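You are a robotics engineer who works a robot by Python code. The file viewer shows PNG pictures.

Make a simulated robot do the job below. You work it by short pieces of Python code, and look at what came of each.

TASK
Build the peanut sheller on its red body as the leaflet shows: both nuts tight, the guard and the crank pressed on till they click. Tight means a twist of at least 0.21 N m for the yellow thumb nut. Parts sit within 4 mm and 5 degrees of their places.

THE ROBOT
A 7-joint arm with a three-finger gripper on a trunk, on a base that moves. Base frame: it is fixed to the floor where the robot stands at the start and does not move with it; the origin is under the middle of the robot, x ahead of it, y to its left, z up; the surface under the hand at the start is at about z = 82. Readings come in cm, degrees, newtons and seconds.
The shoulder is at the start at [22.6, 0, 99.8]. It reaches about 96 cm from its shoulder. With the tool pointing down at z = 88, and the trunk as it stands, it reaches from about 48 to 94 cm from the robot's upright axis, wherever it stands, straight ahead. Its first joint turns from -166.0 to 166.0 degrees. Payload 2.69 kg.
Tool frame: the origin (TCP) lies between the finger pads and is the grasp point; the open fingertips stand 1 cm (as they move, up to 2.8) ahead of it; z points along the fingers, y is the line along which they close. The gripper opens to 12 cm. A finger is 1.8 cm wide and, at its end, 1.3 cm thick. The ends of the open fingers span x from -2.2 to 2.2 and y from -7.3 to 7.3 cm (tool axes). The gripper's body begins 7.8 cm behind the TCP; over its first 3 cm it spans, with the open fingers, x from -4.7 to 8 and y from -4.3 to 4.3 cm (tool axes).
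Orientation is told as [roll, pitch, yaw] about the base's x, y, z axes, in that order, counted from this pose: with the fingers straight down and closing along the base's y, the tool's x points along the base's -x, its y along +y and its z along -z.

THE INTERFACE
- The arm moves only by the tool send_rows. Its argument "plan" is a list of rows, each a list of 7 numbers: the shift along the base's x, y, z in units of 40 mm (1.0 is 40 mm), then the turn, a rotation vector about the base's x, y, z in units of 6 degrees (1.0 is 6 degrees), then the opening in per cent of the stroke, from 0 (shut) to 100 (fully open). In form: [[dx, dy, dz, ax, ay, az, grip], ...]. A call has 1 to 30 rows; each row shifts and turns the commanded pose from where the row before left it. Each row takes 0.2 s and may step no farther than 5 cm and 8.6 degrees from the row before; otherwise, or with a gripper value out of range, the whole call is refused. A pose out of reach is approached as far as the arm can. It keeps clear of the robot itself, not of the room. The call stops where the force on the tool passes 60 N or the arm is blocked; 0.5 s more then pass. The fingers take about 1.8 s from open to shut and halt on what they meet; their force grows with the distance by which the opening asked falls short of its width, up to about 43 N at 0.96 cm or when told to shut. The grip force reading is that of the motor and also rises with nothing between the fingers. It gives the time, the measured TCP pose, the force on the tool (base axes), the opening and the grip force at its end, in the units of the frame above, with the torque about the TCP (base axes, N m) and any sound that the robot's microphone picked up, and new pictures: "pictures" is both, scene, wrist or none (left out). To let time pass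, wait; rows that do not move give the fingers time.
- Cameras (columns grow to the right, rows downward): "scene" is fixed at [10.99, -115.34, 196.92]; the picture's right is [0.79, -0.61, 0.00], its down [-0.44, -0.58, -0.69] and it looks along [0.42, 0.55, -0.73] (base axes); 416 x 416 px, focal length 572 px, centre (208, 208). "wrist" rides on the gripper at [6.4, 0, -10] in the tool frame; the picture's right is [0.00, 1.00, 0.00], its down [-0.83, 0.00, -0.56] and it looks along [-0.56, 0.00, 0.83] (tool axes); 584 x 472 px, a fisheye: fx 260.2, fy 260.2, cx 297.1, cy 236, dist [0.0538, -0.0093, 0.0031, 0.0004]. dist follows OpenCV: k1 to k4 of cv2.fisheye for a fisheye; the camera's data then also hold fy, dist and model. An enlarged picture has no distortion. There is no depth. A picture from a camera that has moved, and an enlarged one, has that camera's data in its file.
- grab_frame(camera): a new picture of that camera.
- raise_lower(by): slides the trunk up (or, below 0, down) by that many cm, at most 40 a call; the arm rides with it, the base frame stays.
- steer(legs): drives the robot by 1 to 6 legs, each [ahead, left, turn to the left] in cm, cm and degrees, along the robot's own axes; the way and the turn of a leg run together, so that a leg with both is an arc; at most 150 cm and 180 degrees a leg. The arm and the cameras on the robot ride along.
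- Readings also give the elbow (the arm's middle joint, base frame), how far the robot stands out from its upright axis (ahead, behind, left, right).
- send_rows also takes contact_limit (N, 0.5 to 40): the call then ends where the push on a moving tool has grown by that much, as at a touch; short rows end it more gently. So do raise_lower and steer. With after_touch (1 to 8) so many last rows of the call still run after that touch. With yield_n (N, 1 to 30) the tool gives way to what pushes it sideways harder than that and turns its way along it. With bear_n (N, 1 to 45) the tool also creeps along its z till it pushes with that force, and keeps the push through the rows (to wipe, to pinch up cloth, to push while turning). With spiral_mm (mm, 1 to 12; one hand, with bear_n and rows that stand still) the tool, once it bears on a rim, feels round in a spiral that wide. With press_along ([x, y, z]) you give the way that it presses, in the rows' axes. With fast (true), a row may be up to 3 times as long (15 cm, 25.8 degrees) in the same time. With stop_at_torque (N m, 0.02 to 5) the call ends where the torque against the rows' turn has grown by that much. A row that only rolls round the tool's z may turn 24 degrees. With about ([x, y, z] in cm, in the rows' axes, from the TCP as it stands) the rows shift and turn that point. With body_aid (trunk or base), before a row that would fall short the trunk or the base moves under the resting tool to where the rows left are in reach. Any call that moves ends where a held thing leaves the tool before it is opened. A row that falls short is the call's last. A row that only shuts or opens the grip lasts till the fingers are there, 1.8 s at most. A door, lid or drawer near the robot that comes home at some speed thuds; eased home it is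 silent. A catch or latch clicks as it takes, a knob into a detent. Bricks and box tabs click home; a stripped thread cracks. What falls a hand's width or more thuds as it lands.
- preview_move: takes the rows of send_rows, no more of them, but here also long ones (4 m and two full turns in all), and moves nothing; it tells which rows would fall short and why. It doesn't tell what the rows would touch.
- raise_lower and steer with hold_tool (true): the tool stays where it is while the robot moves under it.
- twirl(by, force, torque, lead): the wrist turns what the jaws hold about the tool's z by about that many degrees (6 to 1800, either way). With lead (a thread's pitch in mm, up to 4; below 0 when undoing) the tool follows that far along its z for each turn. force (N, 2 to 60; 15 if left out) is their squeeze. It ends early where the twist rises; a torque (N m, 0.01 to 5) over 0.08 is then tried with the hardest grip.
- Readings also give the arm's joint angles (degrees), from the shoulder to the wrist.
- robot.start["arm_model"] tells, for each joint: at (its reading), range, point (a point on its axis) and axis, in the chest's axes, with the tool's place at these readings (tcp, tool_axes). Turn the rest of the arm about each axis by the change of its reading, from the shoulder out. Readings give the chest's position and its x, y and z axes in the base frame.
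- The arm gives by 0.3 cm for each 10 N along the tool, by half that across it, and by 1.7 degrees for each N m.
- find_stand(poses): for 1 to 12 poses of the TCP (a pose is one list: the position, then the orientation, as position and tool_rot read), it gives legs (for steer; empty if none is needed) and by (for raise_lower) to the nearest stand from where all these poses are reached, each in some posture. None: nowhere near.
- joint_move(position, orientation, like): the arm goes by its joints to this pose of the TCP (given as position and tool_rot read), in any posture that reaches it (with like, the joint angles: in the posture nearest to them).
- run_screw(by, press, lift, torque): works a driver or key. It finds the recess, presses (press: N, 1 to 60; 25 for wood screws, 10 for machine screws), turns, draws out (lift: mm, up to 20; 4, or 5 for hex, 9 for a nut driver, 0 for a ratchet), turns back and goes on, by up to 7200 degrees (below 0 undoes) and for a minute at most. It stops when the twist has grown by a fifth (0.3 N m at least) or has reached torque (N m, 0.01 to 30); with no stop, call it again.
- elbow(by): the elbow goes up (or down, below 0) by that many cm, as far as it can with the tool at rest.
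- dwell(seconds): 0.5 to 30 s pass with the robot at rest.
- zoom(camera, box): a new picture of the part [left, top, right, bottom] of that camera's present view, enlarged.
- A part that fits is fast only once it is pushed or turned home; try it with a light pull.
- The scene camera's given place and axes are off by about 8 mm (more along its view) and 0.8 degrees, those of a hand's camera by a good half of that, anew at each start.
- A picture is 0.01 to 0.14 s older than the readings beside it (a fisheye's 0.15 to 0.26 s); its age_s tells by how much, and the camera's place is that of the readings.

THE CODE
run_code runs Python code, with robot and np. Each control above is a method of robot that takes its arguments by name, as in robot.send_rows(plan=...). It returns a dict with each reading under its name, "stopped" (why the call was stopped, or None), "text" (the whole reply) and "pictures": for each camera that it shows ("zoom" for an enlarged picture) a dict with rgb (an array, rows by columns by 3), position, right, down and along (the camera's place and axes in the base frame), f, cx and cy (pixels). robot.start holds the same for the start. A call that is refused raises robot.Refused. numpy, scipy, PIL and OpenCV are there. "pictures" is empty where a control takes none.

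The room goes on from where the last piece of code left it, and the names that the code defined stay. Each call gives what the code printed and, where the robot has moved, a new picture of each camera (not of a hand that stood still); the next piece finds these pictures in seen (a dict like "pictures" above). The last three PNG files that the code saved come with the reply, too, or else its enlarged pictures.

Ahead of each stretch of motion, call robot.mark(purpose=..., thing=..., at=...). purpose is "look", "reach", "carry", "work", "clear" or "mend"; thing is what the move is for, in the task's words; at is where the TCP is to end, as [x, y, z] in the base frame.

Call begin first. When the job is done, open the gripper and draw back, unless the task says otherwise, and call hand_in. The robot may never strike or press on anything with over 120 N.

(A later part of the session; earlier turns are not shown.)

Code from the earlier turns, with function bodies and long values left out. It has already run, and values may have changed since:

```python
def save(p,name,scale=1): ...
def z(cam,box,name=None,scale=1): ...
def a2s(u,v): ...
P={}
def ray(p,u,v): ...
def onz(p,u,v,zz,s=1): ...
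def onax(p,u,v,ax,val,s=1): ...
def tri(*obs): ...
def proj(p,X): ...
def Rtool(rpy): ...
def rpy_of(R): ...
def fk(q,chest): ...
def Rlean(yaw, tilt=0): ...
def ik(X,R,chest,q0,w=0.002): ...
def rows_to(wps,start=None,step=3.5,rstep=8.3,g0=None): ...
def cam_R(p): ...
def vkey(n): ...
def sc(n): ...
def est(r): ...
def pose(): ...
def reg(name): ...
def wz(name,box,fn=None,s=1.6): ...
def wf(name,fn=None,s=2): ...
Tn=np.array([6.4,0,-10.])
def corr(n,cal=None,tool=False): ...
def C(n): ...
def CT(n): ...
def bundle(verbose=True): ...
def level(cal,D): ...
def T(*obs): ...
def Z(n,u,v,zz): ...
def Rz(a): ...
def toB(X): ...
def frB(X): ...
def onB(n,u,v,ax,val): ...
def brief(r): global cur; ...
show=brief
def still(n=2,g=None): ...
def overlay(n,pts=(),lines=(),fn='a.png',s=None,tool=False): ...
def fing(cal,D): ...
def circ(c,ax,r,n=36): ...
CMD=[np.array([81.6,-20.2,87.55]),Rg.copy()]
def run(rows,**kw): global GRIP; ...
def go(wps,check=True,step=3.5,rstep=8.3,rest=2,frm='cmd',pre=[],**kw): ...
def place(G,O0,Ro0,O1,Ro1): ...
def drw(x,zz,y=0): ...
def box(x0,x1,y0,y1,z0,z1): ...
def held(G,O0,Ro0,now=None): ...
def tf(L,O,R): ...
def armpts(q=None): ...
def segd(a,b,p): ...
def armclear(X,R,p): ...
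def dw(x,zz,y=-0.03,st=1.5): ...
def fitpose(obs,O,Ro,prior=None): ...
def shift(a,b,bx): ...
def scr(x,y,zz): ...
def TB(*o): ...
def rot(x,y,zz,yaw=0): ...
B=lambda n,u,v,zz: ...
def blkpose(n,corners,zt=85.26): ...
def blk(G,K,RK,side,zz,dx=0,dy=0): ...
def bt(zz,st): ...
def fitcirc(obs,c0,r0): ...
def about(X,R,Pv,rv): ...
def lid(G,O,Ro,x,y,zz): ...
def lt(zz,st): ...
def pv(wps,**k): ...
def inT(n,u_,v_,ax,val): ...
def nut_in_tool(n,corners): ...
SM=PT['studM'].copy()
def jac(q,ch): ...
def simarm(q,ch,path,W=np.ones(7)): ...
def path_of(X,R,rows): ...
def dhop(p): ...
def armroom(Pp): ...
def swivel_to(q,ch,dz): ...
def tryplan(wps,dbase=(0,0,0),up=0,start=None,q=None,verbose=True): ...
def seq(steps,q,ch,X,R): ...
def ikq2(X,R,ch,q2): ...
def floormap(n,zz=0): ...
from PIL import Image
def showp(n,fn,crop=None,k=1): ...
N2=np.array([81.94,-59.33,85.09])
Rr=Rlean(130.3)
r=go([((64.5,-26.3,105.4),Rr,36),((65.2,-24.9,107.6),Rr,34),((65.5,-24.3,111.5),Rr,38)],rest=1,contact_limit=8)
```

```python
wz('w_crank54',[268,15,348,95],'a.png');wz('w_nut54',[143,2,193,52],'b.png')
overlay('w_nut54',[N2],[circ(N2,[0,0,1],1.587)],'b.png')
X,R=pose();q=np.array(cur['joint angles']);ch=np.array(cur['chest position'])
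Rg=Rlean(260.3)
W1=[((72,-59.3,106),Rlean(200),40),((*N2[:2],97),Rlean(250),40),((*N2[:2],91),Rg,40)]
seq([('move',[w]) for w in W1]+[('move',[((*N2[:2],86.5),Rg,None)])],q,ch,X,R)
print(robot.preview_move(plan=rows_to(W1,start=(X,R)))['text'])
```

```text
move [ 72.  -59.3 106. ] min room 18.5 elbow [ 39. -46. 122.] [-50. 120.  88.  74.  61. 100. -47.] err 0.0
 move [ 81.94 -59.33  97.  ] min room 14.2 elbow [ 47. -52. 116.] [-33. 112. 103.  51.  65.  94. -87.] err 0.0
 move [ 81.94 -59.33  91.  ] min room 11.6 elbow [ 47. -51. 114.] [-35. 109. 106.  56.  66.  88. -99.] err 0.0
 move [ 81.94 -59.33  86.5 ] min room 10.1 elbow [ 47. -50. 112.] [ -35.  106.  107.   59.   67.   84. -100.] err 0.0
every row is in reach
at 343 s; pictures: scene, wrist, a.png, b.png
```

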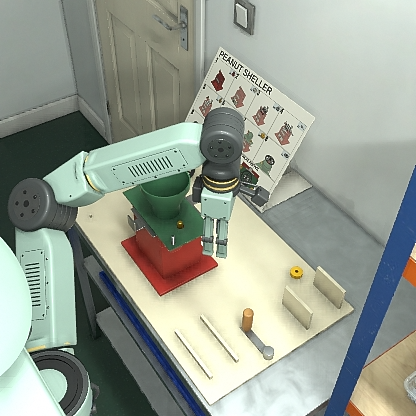

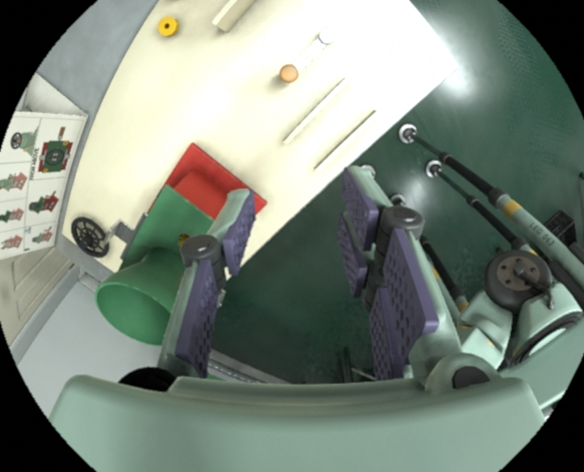

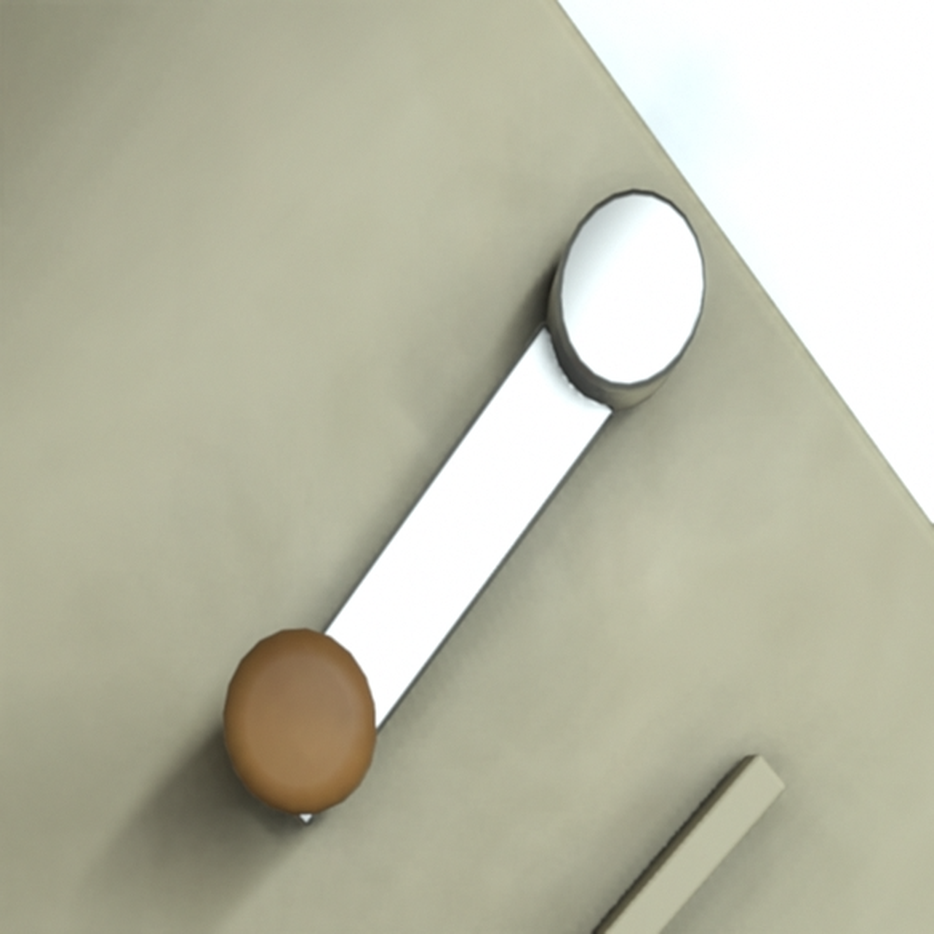

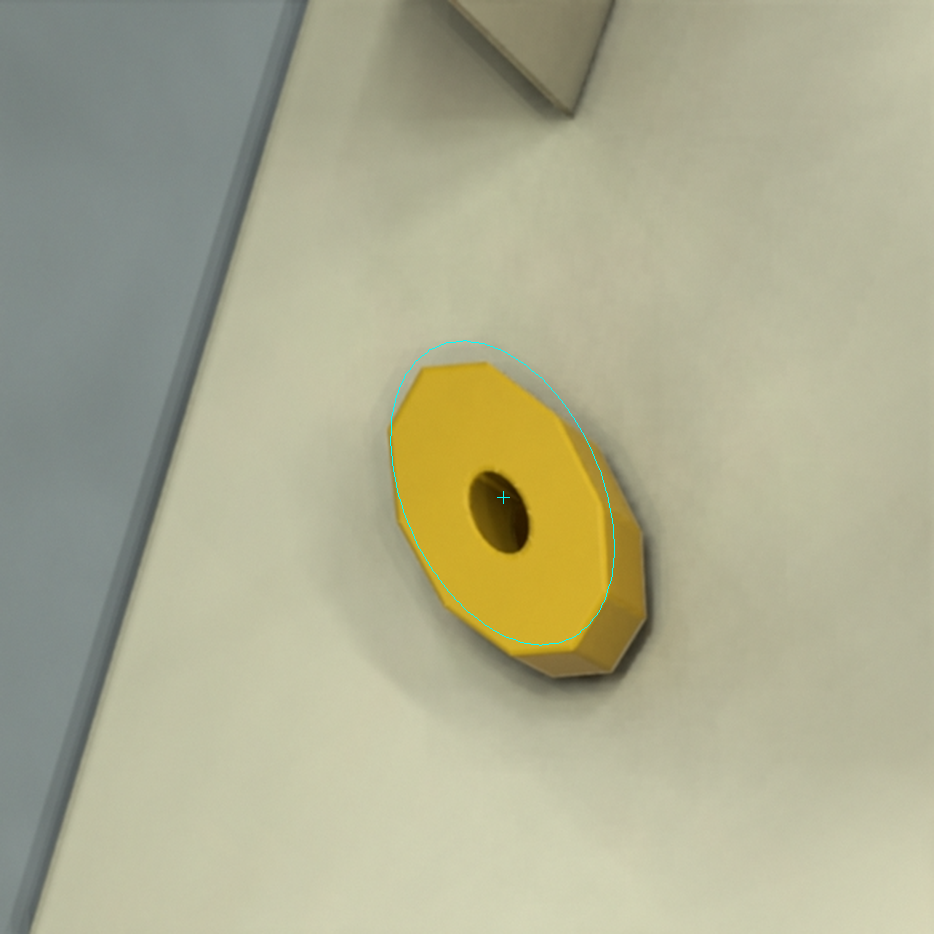

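```python
robot.mark(purpose='reach',thing='second thumb nut',at=[81.94,-59.33,86.5])
r=go([((72,-59.3,106),Rlean(200),40),((81.2,-59.2,97),Rlean(250),40),((*N2[:2],92.5),Rg,40)],rest=3)
print('room',armroom(armpts()))
wz('w_nut55',[247,150,347,250],'a.png')
overlay('w_nut55',[N2],[circ(N2,[0,0,1],1.587)],'a.png')
```

```text
t 347.7 stop None X [ 81.79 -59.61  92.66] rpy [ -0.2  -0.  -99.8] F [-0.1, -0.1, 0.4] [0.04, -0.23, -0.41] T [0.01, -0.01, -0.02] open 4.78 0.1 q [-34.7, 107.4, 99.3, 55.5, 70.4, 92.6, -99.8] elb [46.8, -50.73, 113.69]
  meas-cmd [-0.15 -0.28  0.16] [ 0.   0.2 -0.1]
room 11.633278547383588
at 348 s; pictures: scene, wrist, a.png
```

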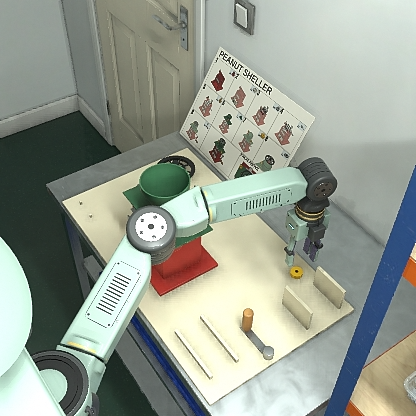

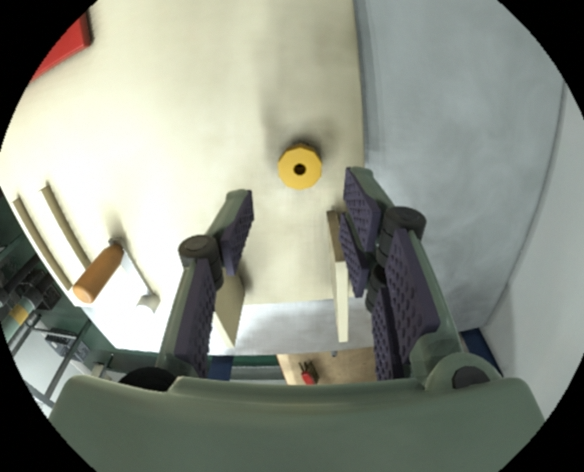

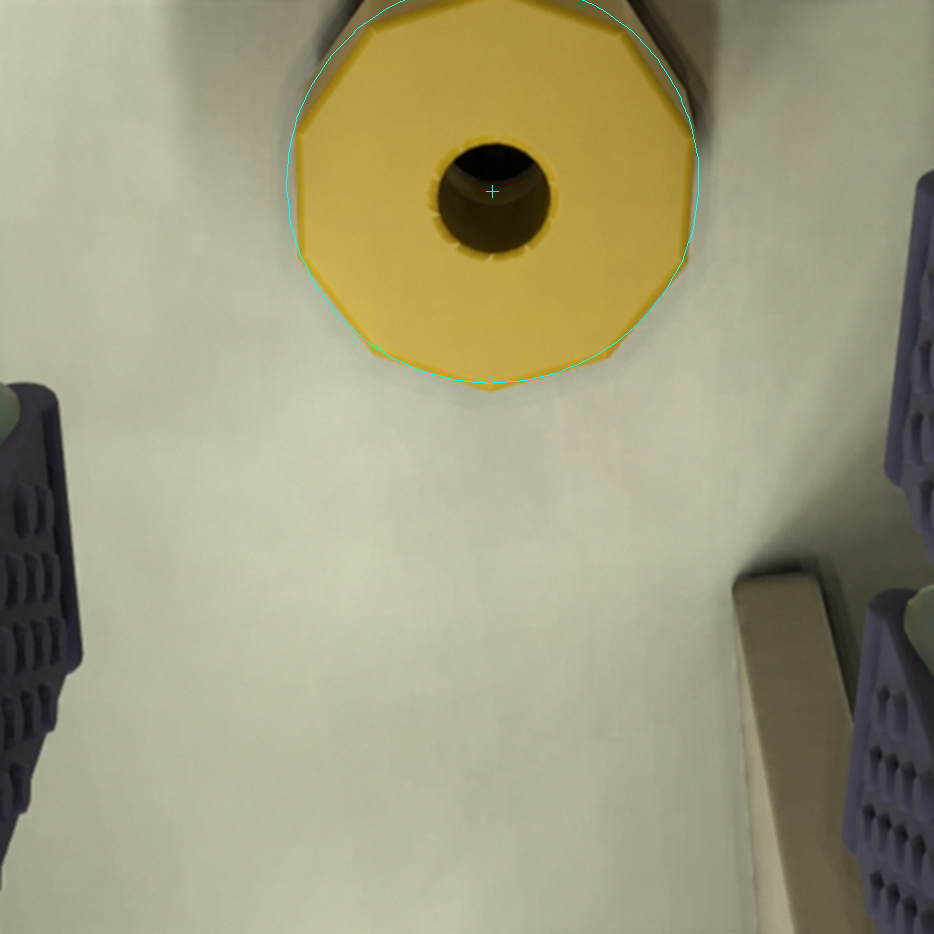

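```python
wz('w_crank55',[65,225,165,325],'b.png')
N2=Z('w_nut55',494,198,85.09);print(N2)
r=go([((*N2[:2],90),Rg,38),((*N2[:2],86.5),Rg,34,1.8)],frm='meas',rest=2,contact_limit=6)
print('room',armroom(armpts()))
wz('w_nut56',[237,170,357,290],'a.png')
overlay('w_nut56',[N2],[circ(N2,[0,0,1],1.587)],'a.png')
```

```text
[ 81.94 -59.38  85.09]
t 350.7 stop None X [ 82.02 -59.34  86.28] rpy [  0.4   0.2 -99.8] F [0.7, 0.1, -0.7] [0.15, -0.05, 0.23] T [-0.01, 0.01, 0.0] open 4.09 0.1 q [-36.2, 103.1, 101.6, 59.4, 73.1, 86.6, -101.4] elb [47.25, -49.47, 110.79]
  meas-cmd [-0.07 -0.24 -0.06] [ 0.1 -0.2 -0.3]
room 9.555575374038845
at 351 s; pictures: scene, wrist, b.png, a.png
```

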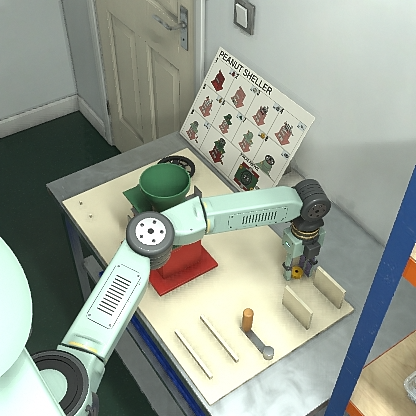

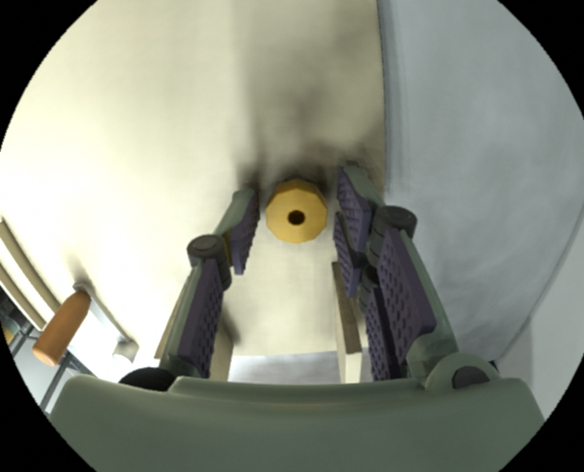

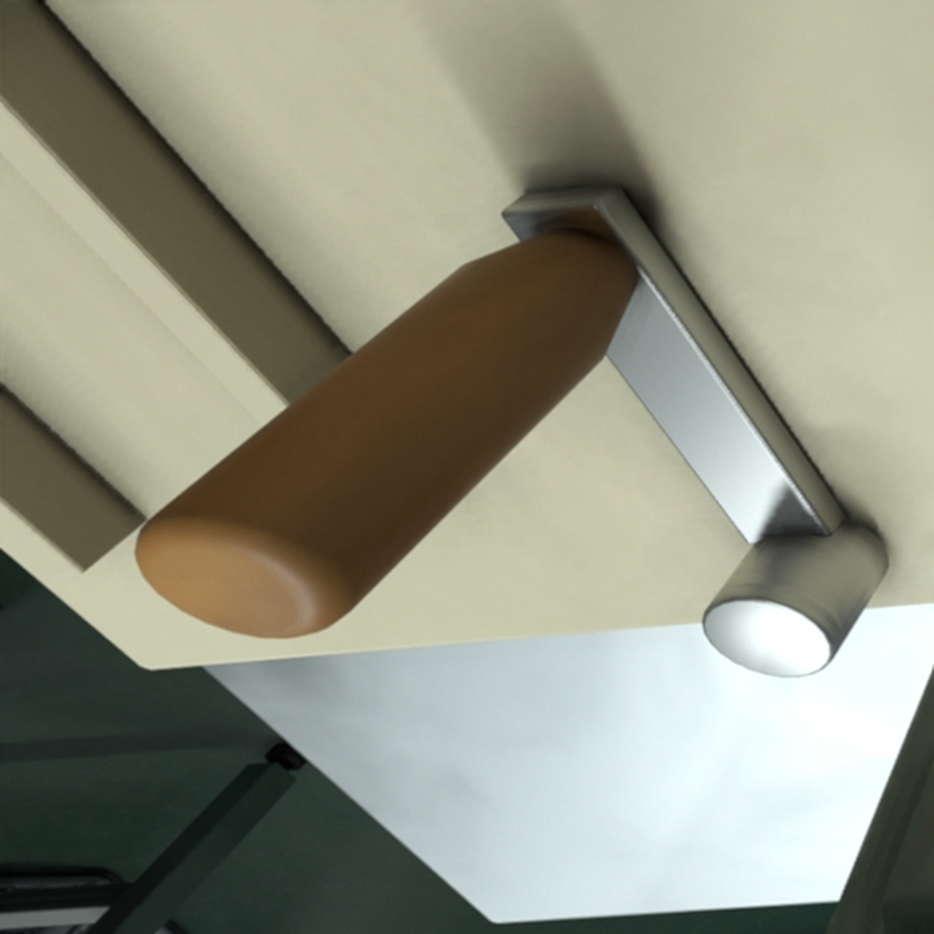

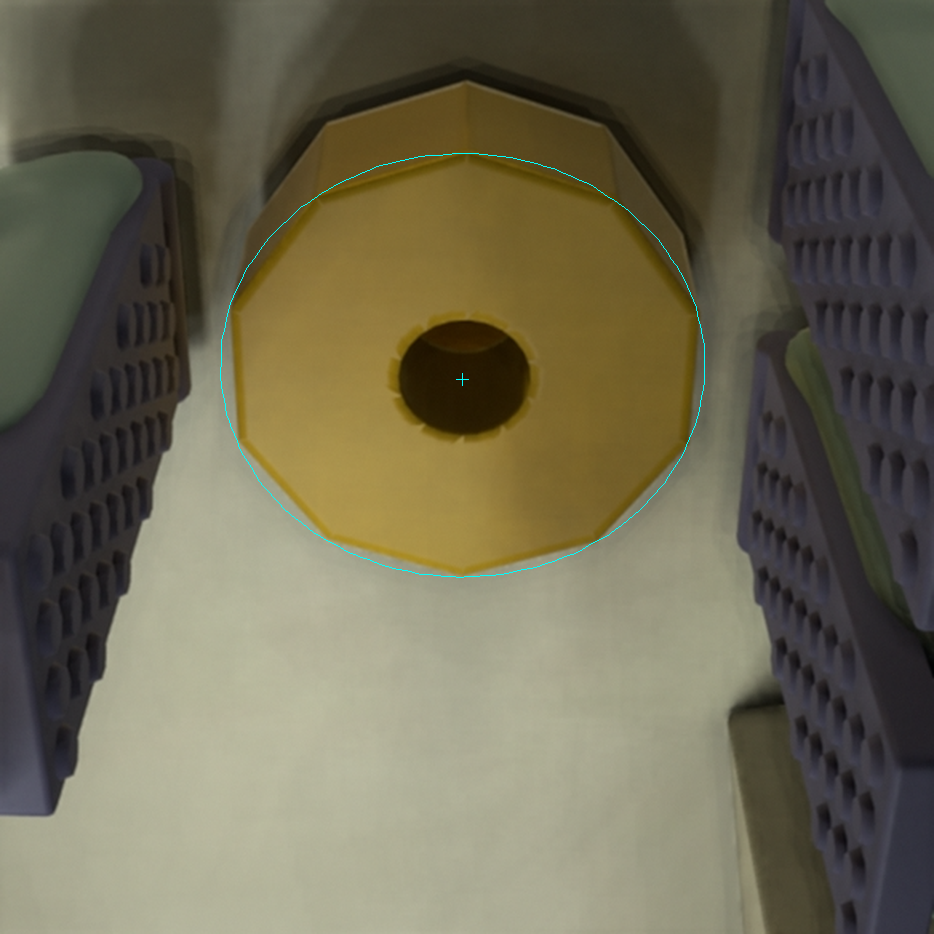

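```python
X,R=pose()
run([[-0.02,0,0.06,0,0,0,30.],[0,0,0,0,0,0,12.]]+still(1,12))
G2=pose()
if 2.8<cur['opening']<3.3:
    robot.mark(purpose='carry',thing='second thumb nut',at=[float(SM[0]),float(SM[1]),104.0])
    r=go([((81.9,-59.2,89),Rg,12),((79.5,-58,96),Rg,12),((68,-54,106.5),Rlean(262),12),((57.5,-48.5,110),Rlean(264),12),((*SM[:2],108.6),Rlean(265),12)],frm='meas',rest=3)
    print('room',armroom(armpts()))
    wz('w_nut57',[227,130,367,270],'a.png')
    overlay('w_nut57',[SM],[circ(SM,[0,0,1],.3)],'a.png')
```

```text
t 351.8 stop None X [ 81.91 -59.36  86.61] rpy [  0.4   0.2 -99.8] F [-0.1, 0.4, 0.0] [0.04, 0.19, 0.18] T [-0.01, 0.01, 0.01] open 3.05 42.9 q [-36.4, 103.4, 101.5, 59.8, 73.0, 86.7, -101.6] elb [46.78, -49.63, 110.84]
  meas-cmd [-0.1  -0.25  0.03] [ 0.2 -0.3 -0.3]
t 355.5 stop None X [ 55.69 -44.67 108.81] rpy [ -0.2  -0.  -94.9] F [0.7, 0.9, -1.4] [-0.04, 0.45, -0.2] T [0.0, -0.04, 0.01] open 3.05 42.7 q [-83.5, 113.2, 66.2, 95.1, 63.1, 109.7, -106.2] elb [23.25, -35.71, 118.63]
  meas-cmd [ 0.06 -0.1   0.24] [ 0.2 -0.1 -0.2]
room 20.97019747377347
at 356 s; pictures: scene, wrist, a.png
```

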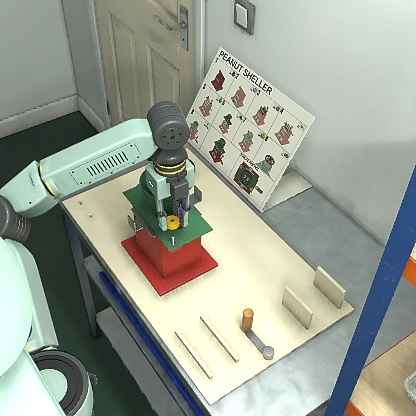

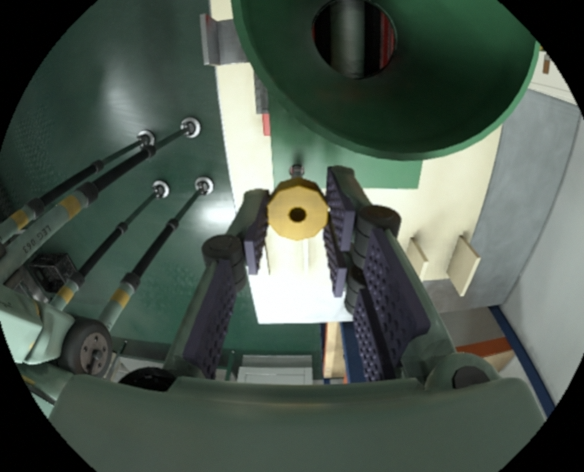

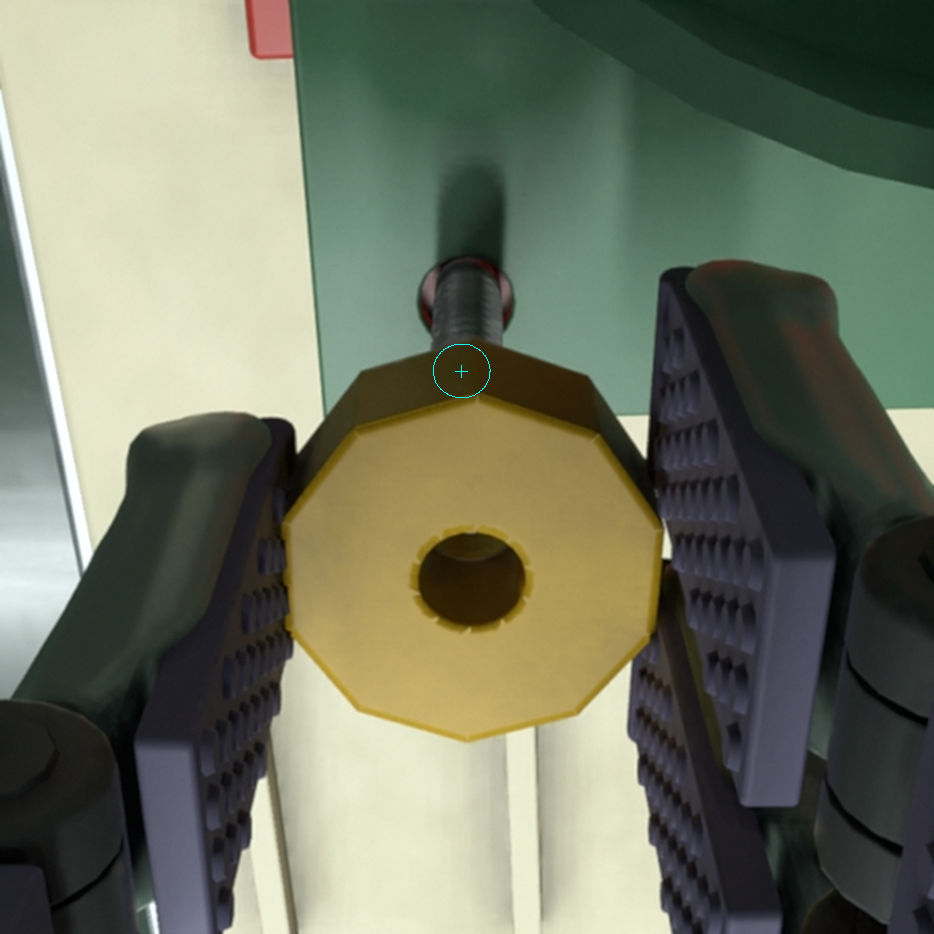

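```python
nt=nut_in_tool('w_nut57',[(478,396),(598,432),(662,528),(657,633),(578,714),(468,742),(358,710),(287,625),(284,523),(356,431)]);print(nt)
print('hole',Z('w_nut57',466,299,100.2).round(2),'stud foot',Z('w_nut57',468,297,100.2).round(2), 'SM',SM)
overlay('w_nut57',[SM],[circ([*SM[:2],zz],[0,0,1],.4) for zz in (100.2,101.2,102.2)],'a.png')
im=Image.open('a.png').crop((390,230,550,390)).resize((960,960),Image.LANCZOS);im.save('a.png')
P['s_57']=z('scene',[150,200,200,250],'b.png',2.2)
wz('w_hop57',[220,0,560,200],'c.png')
print(pose())
```

```text
[-0.05 -0.    1.5 ]
hole [ 55.55 -44.88 100.2 ] stud foot [ 55.58 -44.86 100.2 ] SM [ 55.53 -44.82 102.58]
(array([ 55.69, -44.67, 108.81]), array([[ 0.09,  1.  , -0.  ],
       [ 1.  , -0.09,  0.  ],
       [-0.  , -0.  , -1.  ]]))
at 356 s; pictures: a.png, b.png, c.png
```

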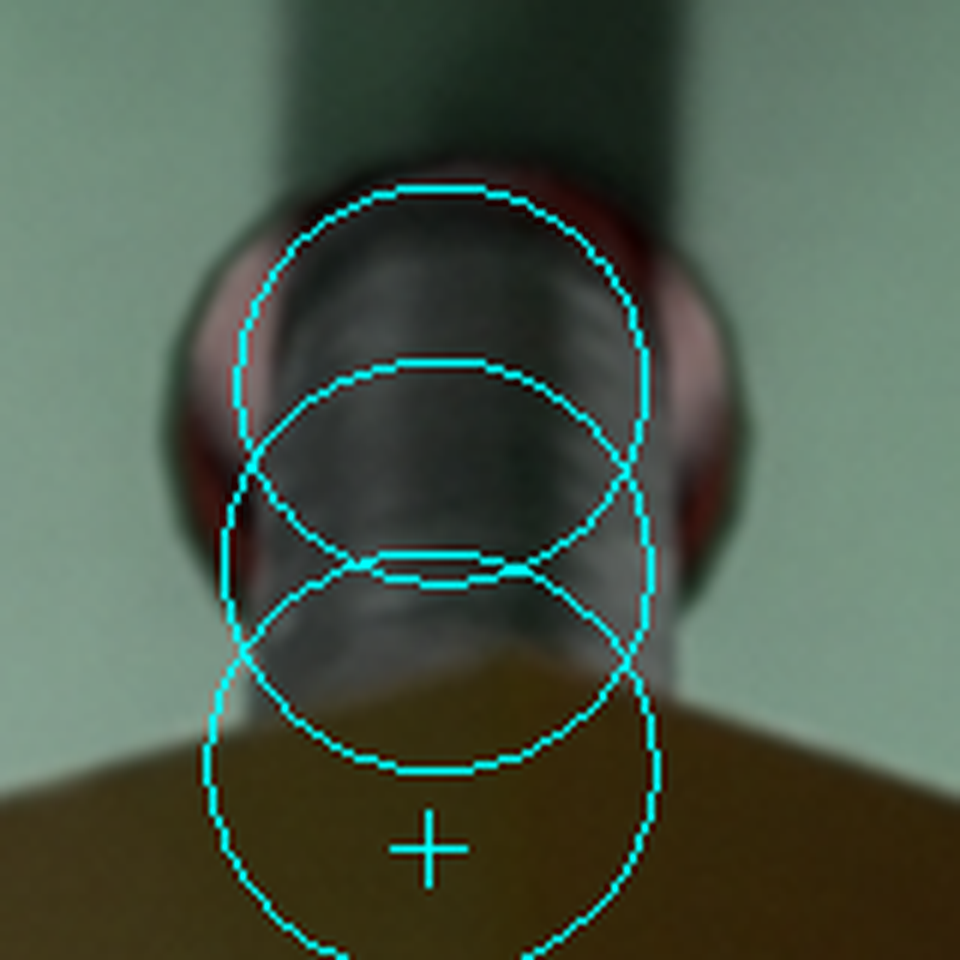

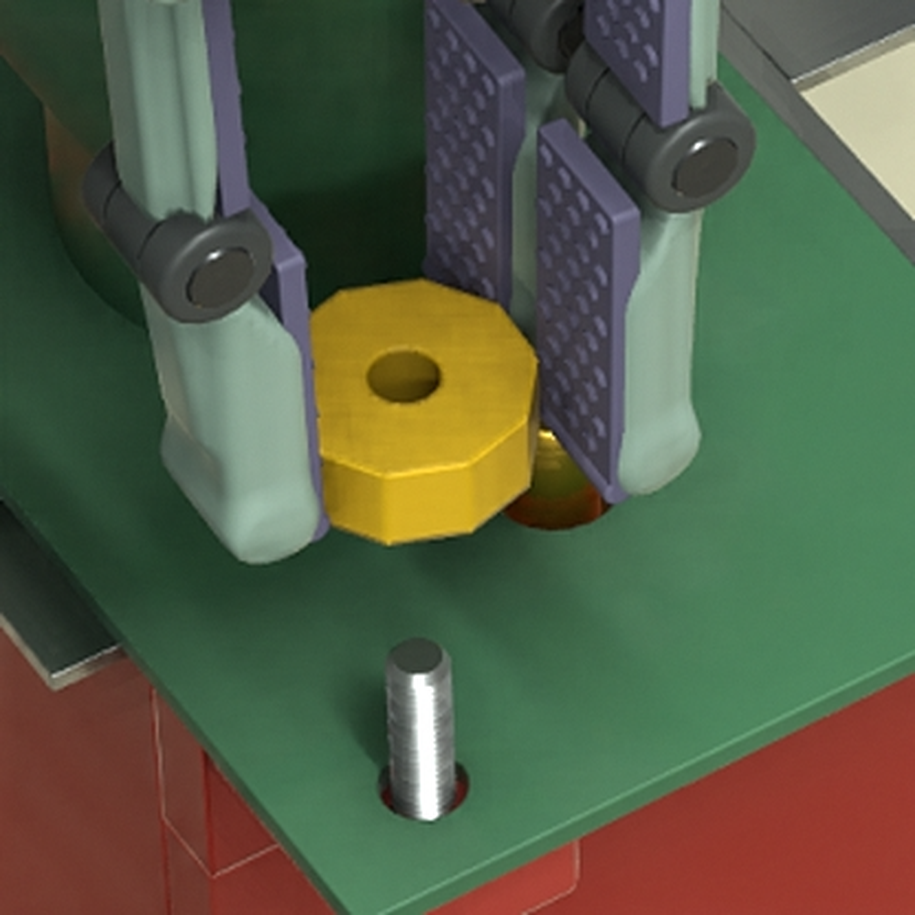

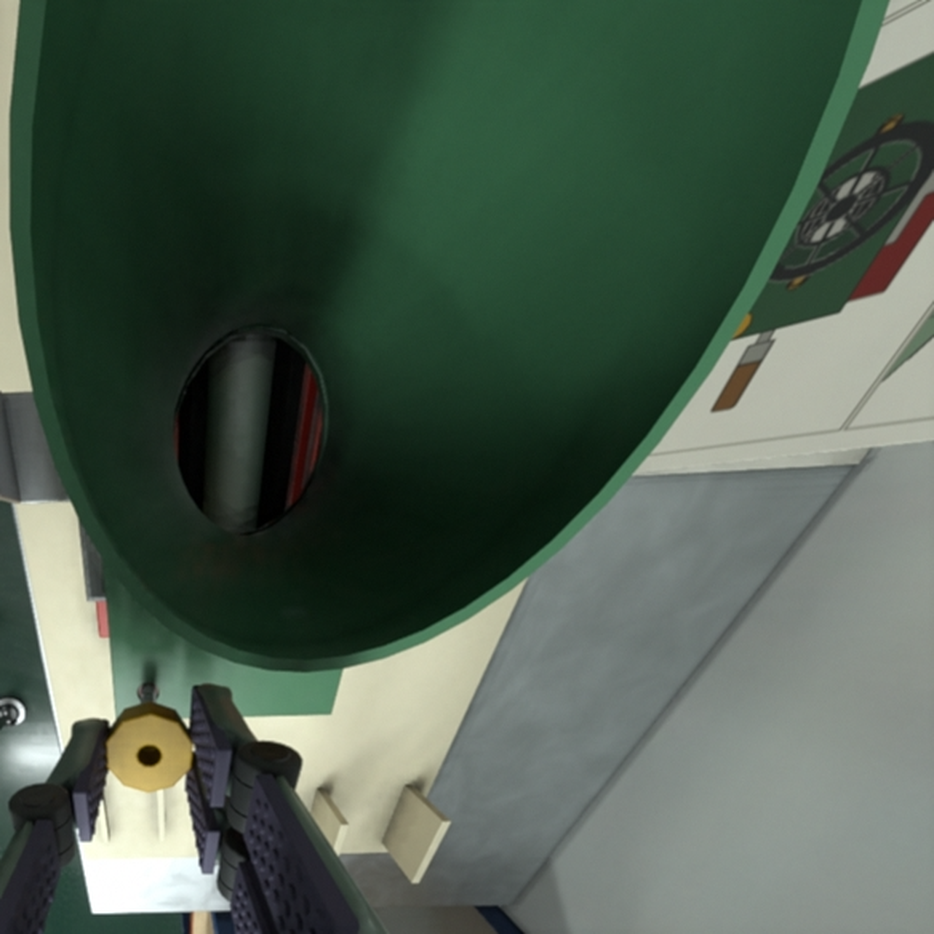

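```python
SM2=np.array([55.58,-44.84]);Rn=Rlean(265)
tx=SM2-(Rn@np.array([nt[0],nt[1],0]))[:2]
r=go([((*tx,106.5),Rn,12,1.2)],frm='meas',rest=2)
X,R=pose();print('nut axis',(X+R@np.array([nt[0],nt[1],3.3])).round(2))
P['s_58']=z('scene',[150,205,200,255],'b.png',2.2)
wz('w_nut58',[227,130,367,270],'a.png')
```

```text
t 356.4 stop None X [ 55.56 -44.88 106.28] rpy [ -0.2   0.  -94.9] F [0.5, 0.6, -0.1] [-0.29, -0.48, -0.75] T [0.0, 0.01, 0.01] open 3.05 42.5 q [-84.4, 111.4, 67.6, 98.5, 64.3, 107.5, -107.3] elb [22.96, -35.04, 117.85]
  meas-cmd [ 0.04 -0.19  0.03] [ 0.2  0.1 -0.1]
nut axis [ 55.54 -44.93 102.98]
at 356 s; pictures: scene, wrist, b.png, a.png
```

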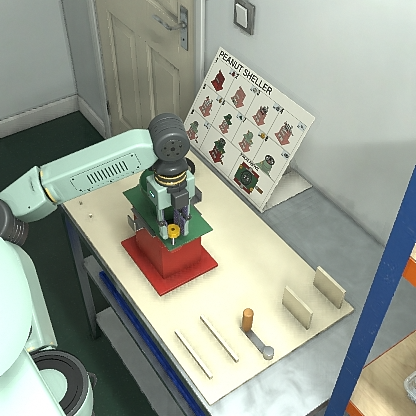

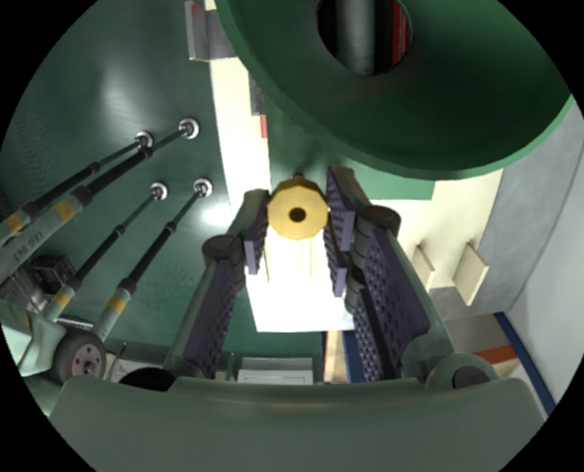

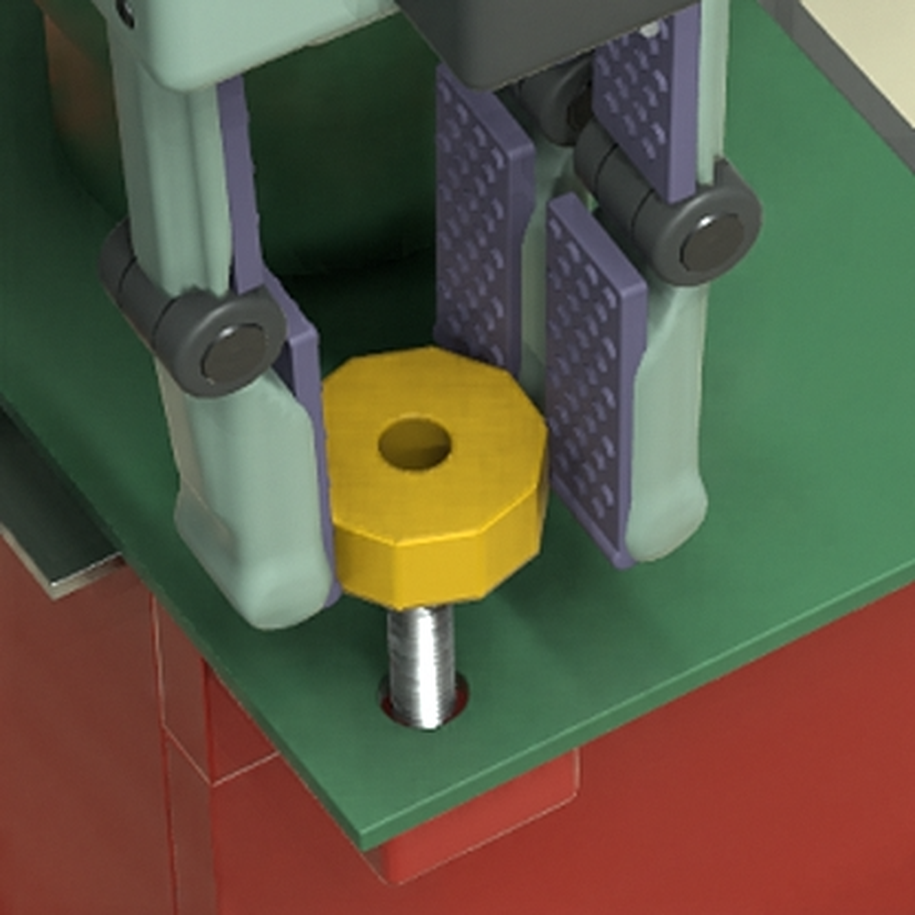

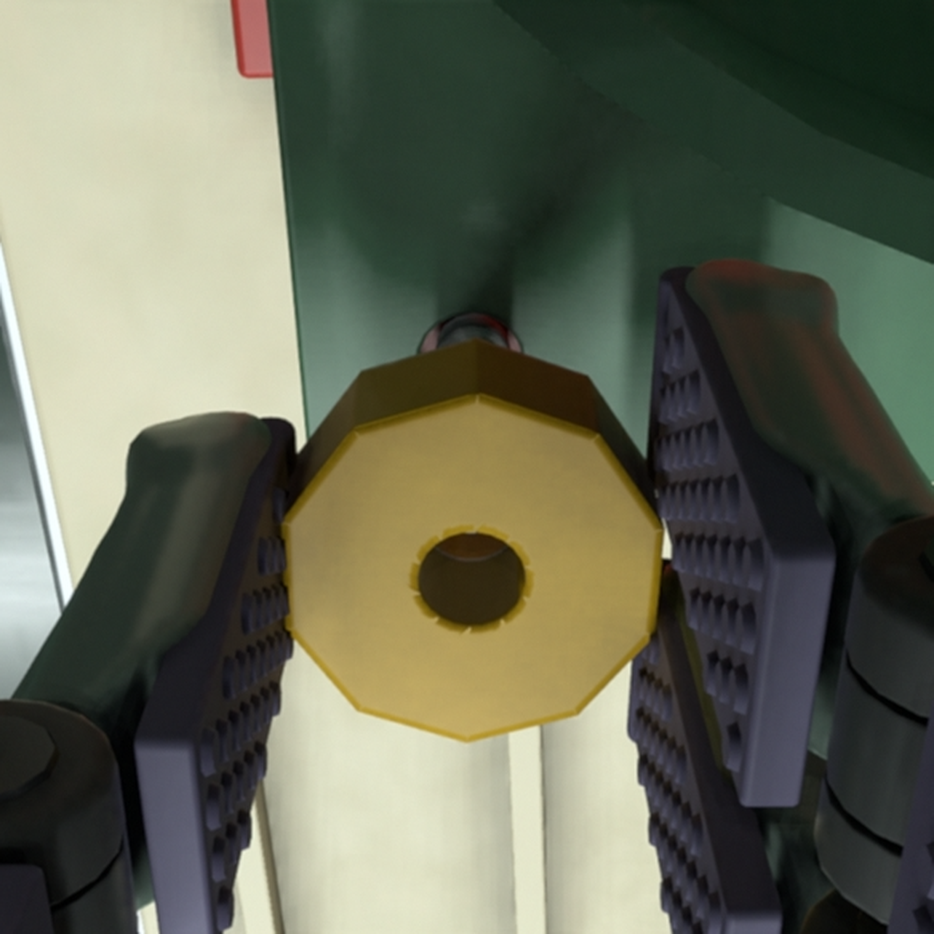

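```python
print(Z('w_nut58',471,311,100.2).round(2),Z('w_nut57',466,257,100.2).round(2))
X,R=pose()
rows=[[0.0,0.06/4,-0.15/4,0,0,0,12.]]+[[0,0,-0.12/4,0,0,0,12.]]*22
r=run(rows,contact_limit=4)
P['s_59']=z('scene',[150,205,200,255],'b.png',2.2)
wz('w_nut59',[227,130,367,270],'a.png')
```

```text
[ 55.9  -34.54 100.2 ] [ 56.06 -33.08 100.2 ]
t 361.3 stop stopped in row 22: the force on the tool changed by as much as was asked; the commanded pose now lies on the row's line, as far along as the tool got X [ 55.61 -44.85 104.02] rpy [ -0.1  -0.1 -94.9] F [-0.7, -1.1, 0.6] None T [-0.04, -0.07, 0.03] open 3.01 43.1 q [-85.1, 109.7, 69.1, 101.0, 65.7, 105.4, -107.9] elb [22.46, -34.53, 116.81]
  > stopped in row 22: the force on the tool changed by as much as was asked; the commanded pose now lies on the row's line, as far along as the tool got
  meas-cmd [ 0.09 -0.22  0.55] [ 0.1  0.  -0.1]
at 361 s; pictures: scene, wrist, b.png, a.png
```

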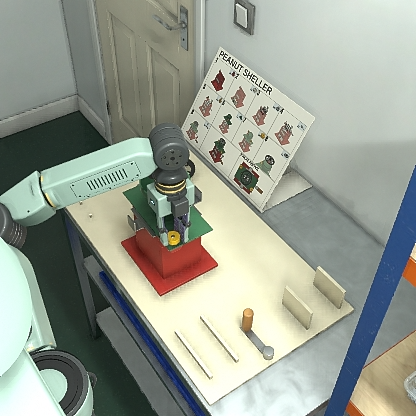

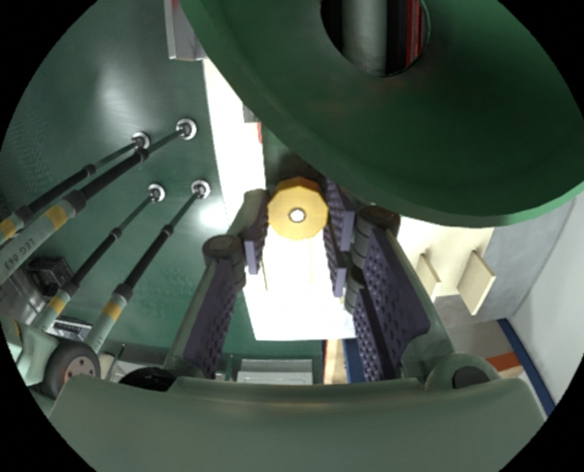

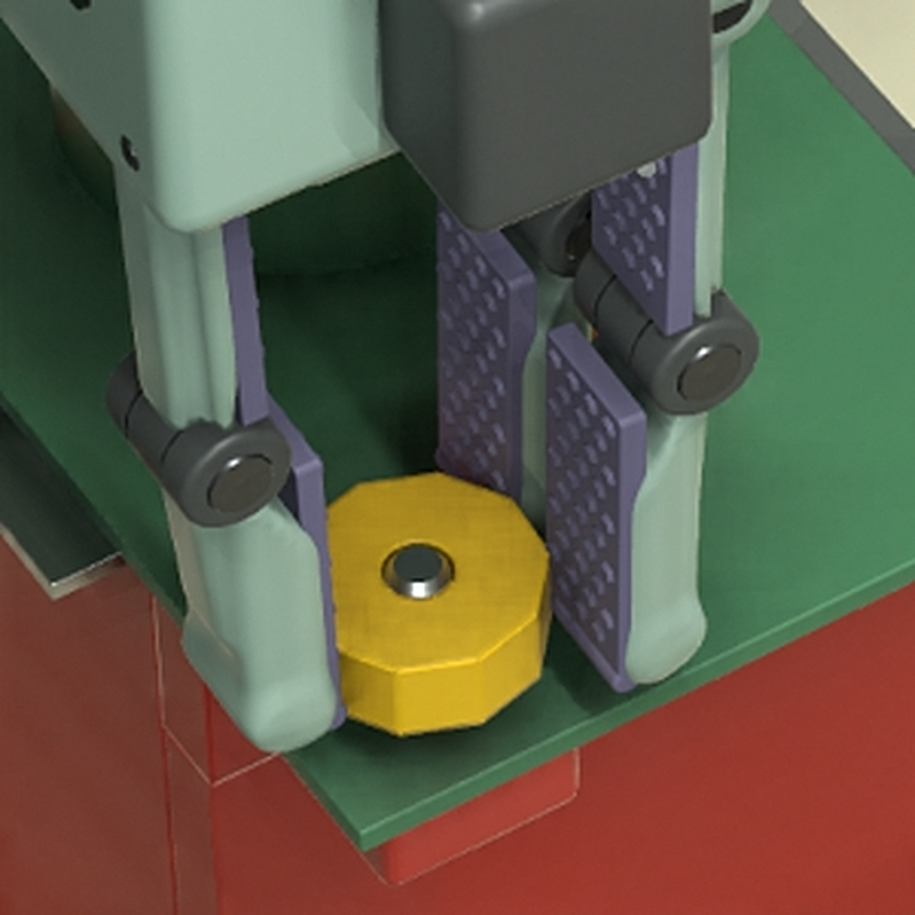

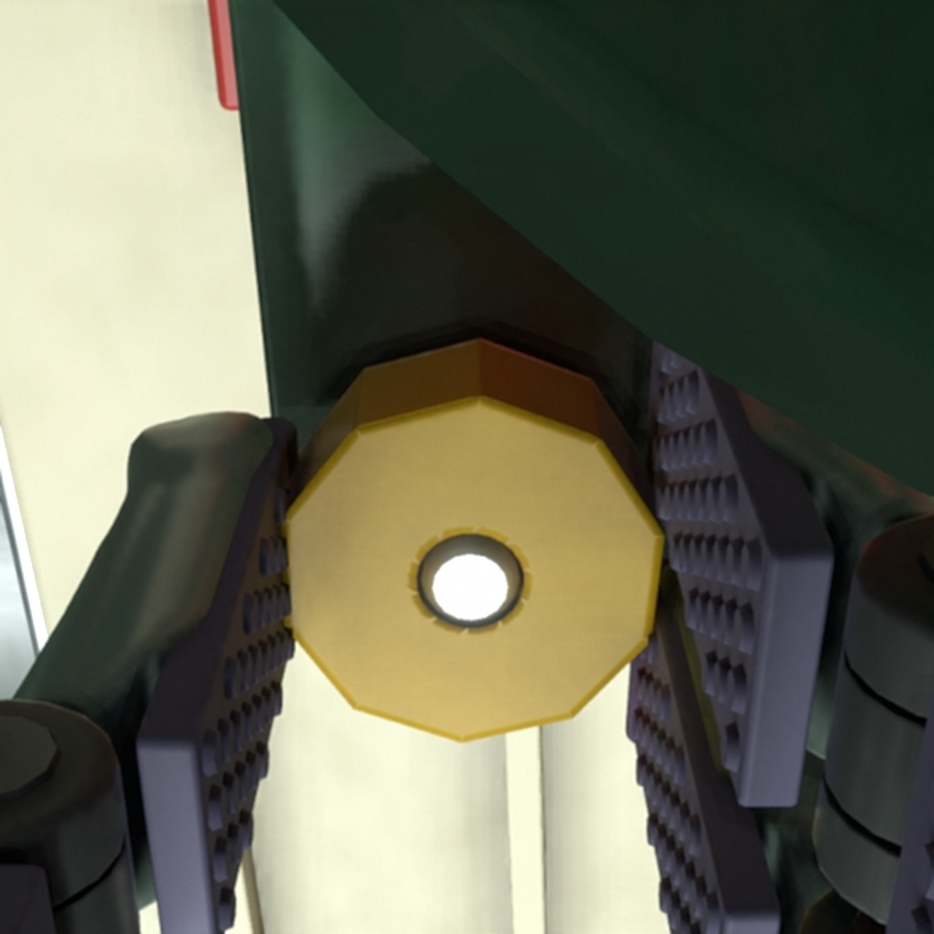

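```python
import linecache,re
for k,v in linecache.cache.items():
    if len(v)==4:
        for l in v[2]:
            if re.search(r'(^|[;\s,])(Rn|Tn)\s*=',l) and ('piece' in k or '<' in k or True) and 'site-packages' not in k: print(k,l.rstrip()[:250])
print(Tn)
```

```text
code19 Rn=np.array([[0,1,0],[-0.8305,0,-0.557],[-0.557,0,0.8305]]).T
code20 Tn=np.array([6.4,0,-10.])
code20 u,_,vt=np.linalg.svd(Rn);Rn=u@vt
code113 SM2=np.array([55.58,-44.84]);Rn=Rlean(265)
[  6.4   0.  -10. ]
at 361 s; pictures: none, as the robot has not moved
```

```python
Rn=np.array([[0,1,0],[-0.8305,0,-0.557],[-0.557,0,0.8305]]).T
u_,_,vt_=np.linalg.svd(Rn);Rn=u_@vt_
print(Z('w_nut57',466,299,100.2).round(2),Z('w_nut59',470,587,102.6).round(2))
robot.mark(purpose='work',thing='second thumb nut',at=[55.6,-44.85,103.5])
show(robot.twirl(by=1800,force=15,torque=0.3,lead=1.25));CMD[0],CMD[1]=pose();GRIP=cur['opening']/12*100
P['s_60']=z('scene',[150,205,200,255],'b.png',2.2)
wz('w_nut60',[227,130,367,270],'a.png')
```

```text
[ 55.55 -44.88 100.2 ] [ 55.58 -44.91 102.6 ]
t 430.8 stop None X [ 55.51 -44.79 103.31] rpy [ 0.  -0.2  4.2] F [-0.3, 0.9, -0.7] [0.0, 0.07, -0.31] T [0.0, 0.0, 0.01] open 4.46 0.3 q [-80.7, 99.5, 61.4, 101.7, 73.6, 115.2, 148.8] elb [25.58, -33.53, 110.58]
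  > fingers rolled: 801.0
  > strokes: 5
at 431 s; pictures: scene, wrist, b.png, a.png
```

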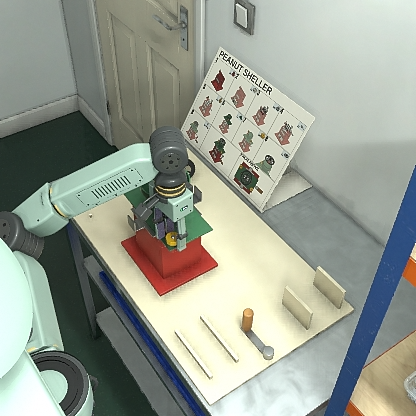

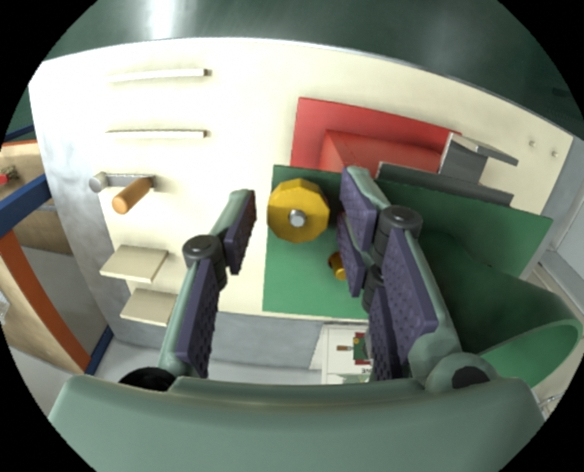

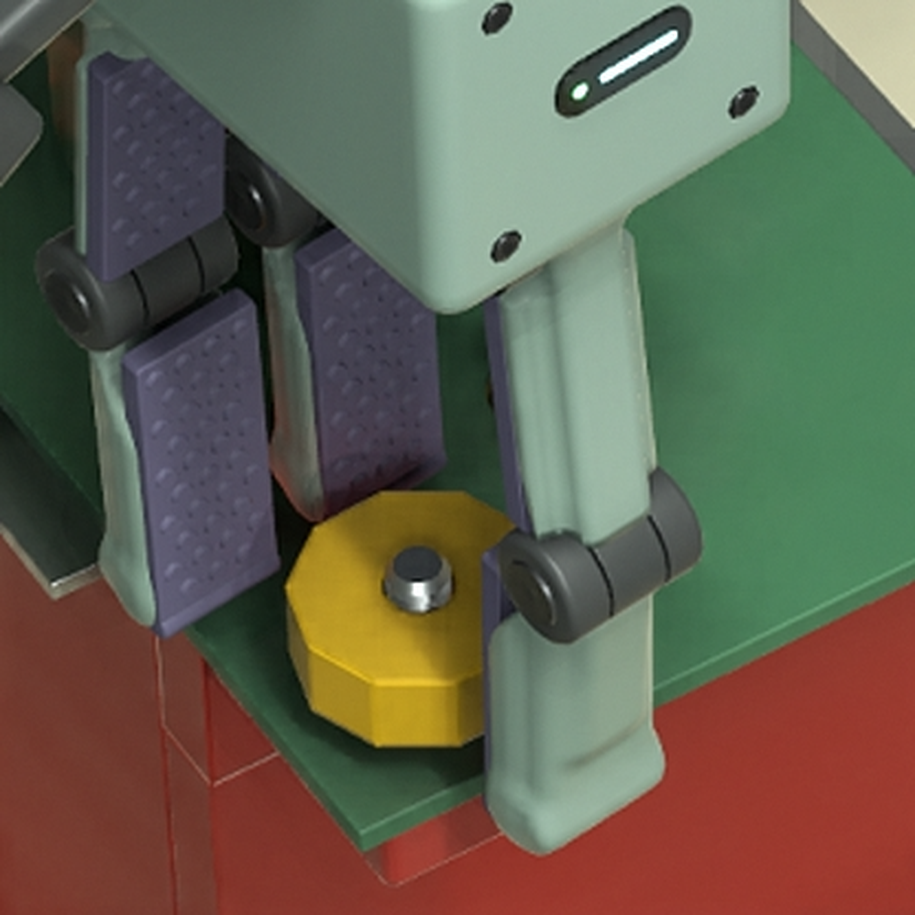

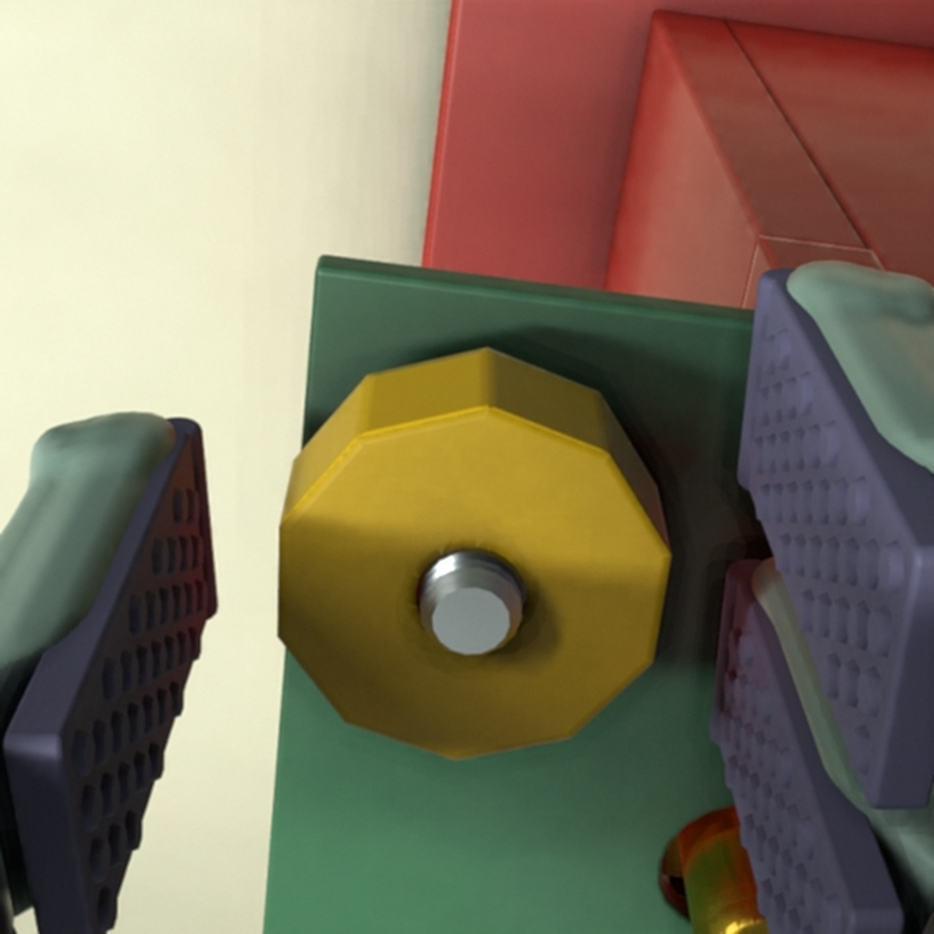

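```python
rows=[[0.06/4,-0.08/4,0.45/4,0,0,0,34.]]+[[0,0,0,0,0,3.95,34.]]*11
print(robot.preview_move(plan=rows)['text'])
r=run(rows+still(1,34))
if not r['stopped'] and np.linalg.norm(pose()[0][:2]-[55.58,-44.88])<0.2:
    show(robot.twirl(by=1800,force=15,torque=0.3,lead=1.25));CMD[0],CMD[1]=pose();GRIP=cur['opening']/12*100
P['s_61']=z('scene',[150,205,200,255],'b.png',2.2)
wz('w_nut61',[227,130,367,270],'a.png')
```

```text
every row is in reach
t 433.6 stop None X [ 55.6  -45.   103.81] rpy [  0.3  -0.5 -95. ] F [-0.6, 0.0, -0.8] None T [0.01, -0.02, 0.04] open 4.06 0.1 q [-86.3, 112.6, 70.9, 100.9, 63.1, 102.5, -106.5] elb [22.11, -34.83, 117.89]
  meas-cmd [ 0.03 -0.13  0.05] [-0.3 -0.3  0.1]
t 502.2 stop the twist at the wrist rose to the torque asked for X [ 55.51 -44.81 103.3 ] rpy [   0.4   -0.6 -162.2] F [-0.2, 0.0, -0.3] [0.02, 0.22, 0.04] T [-0.03, 0.0, 0.0] open 4.5 0.1 q [-82.5, 103.5, 65.0, 101.0, 69.9, 111.2, -43.0] elb [24.06, -33.77, 112.74]
  > fingers rolled: 648.0
  > strokes: 6
  > stopped: the twist at the wrist rose to the torque asked for
at 502 s; pictures: scene, wrist, b.png, a.png
```

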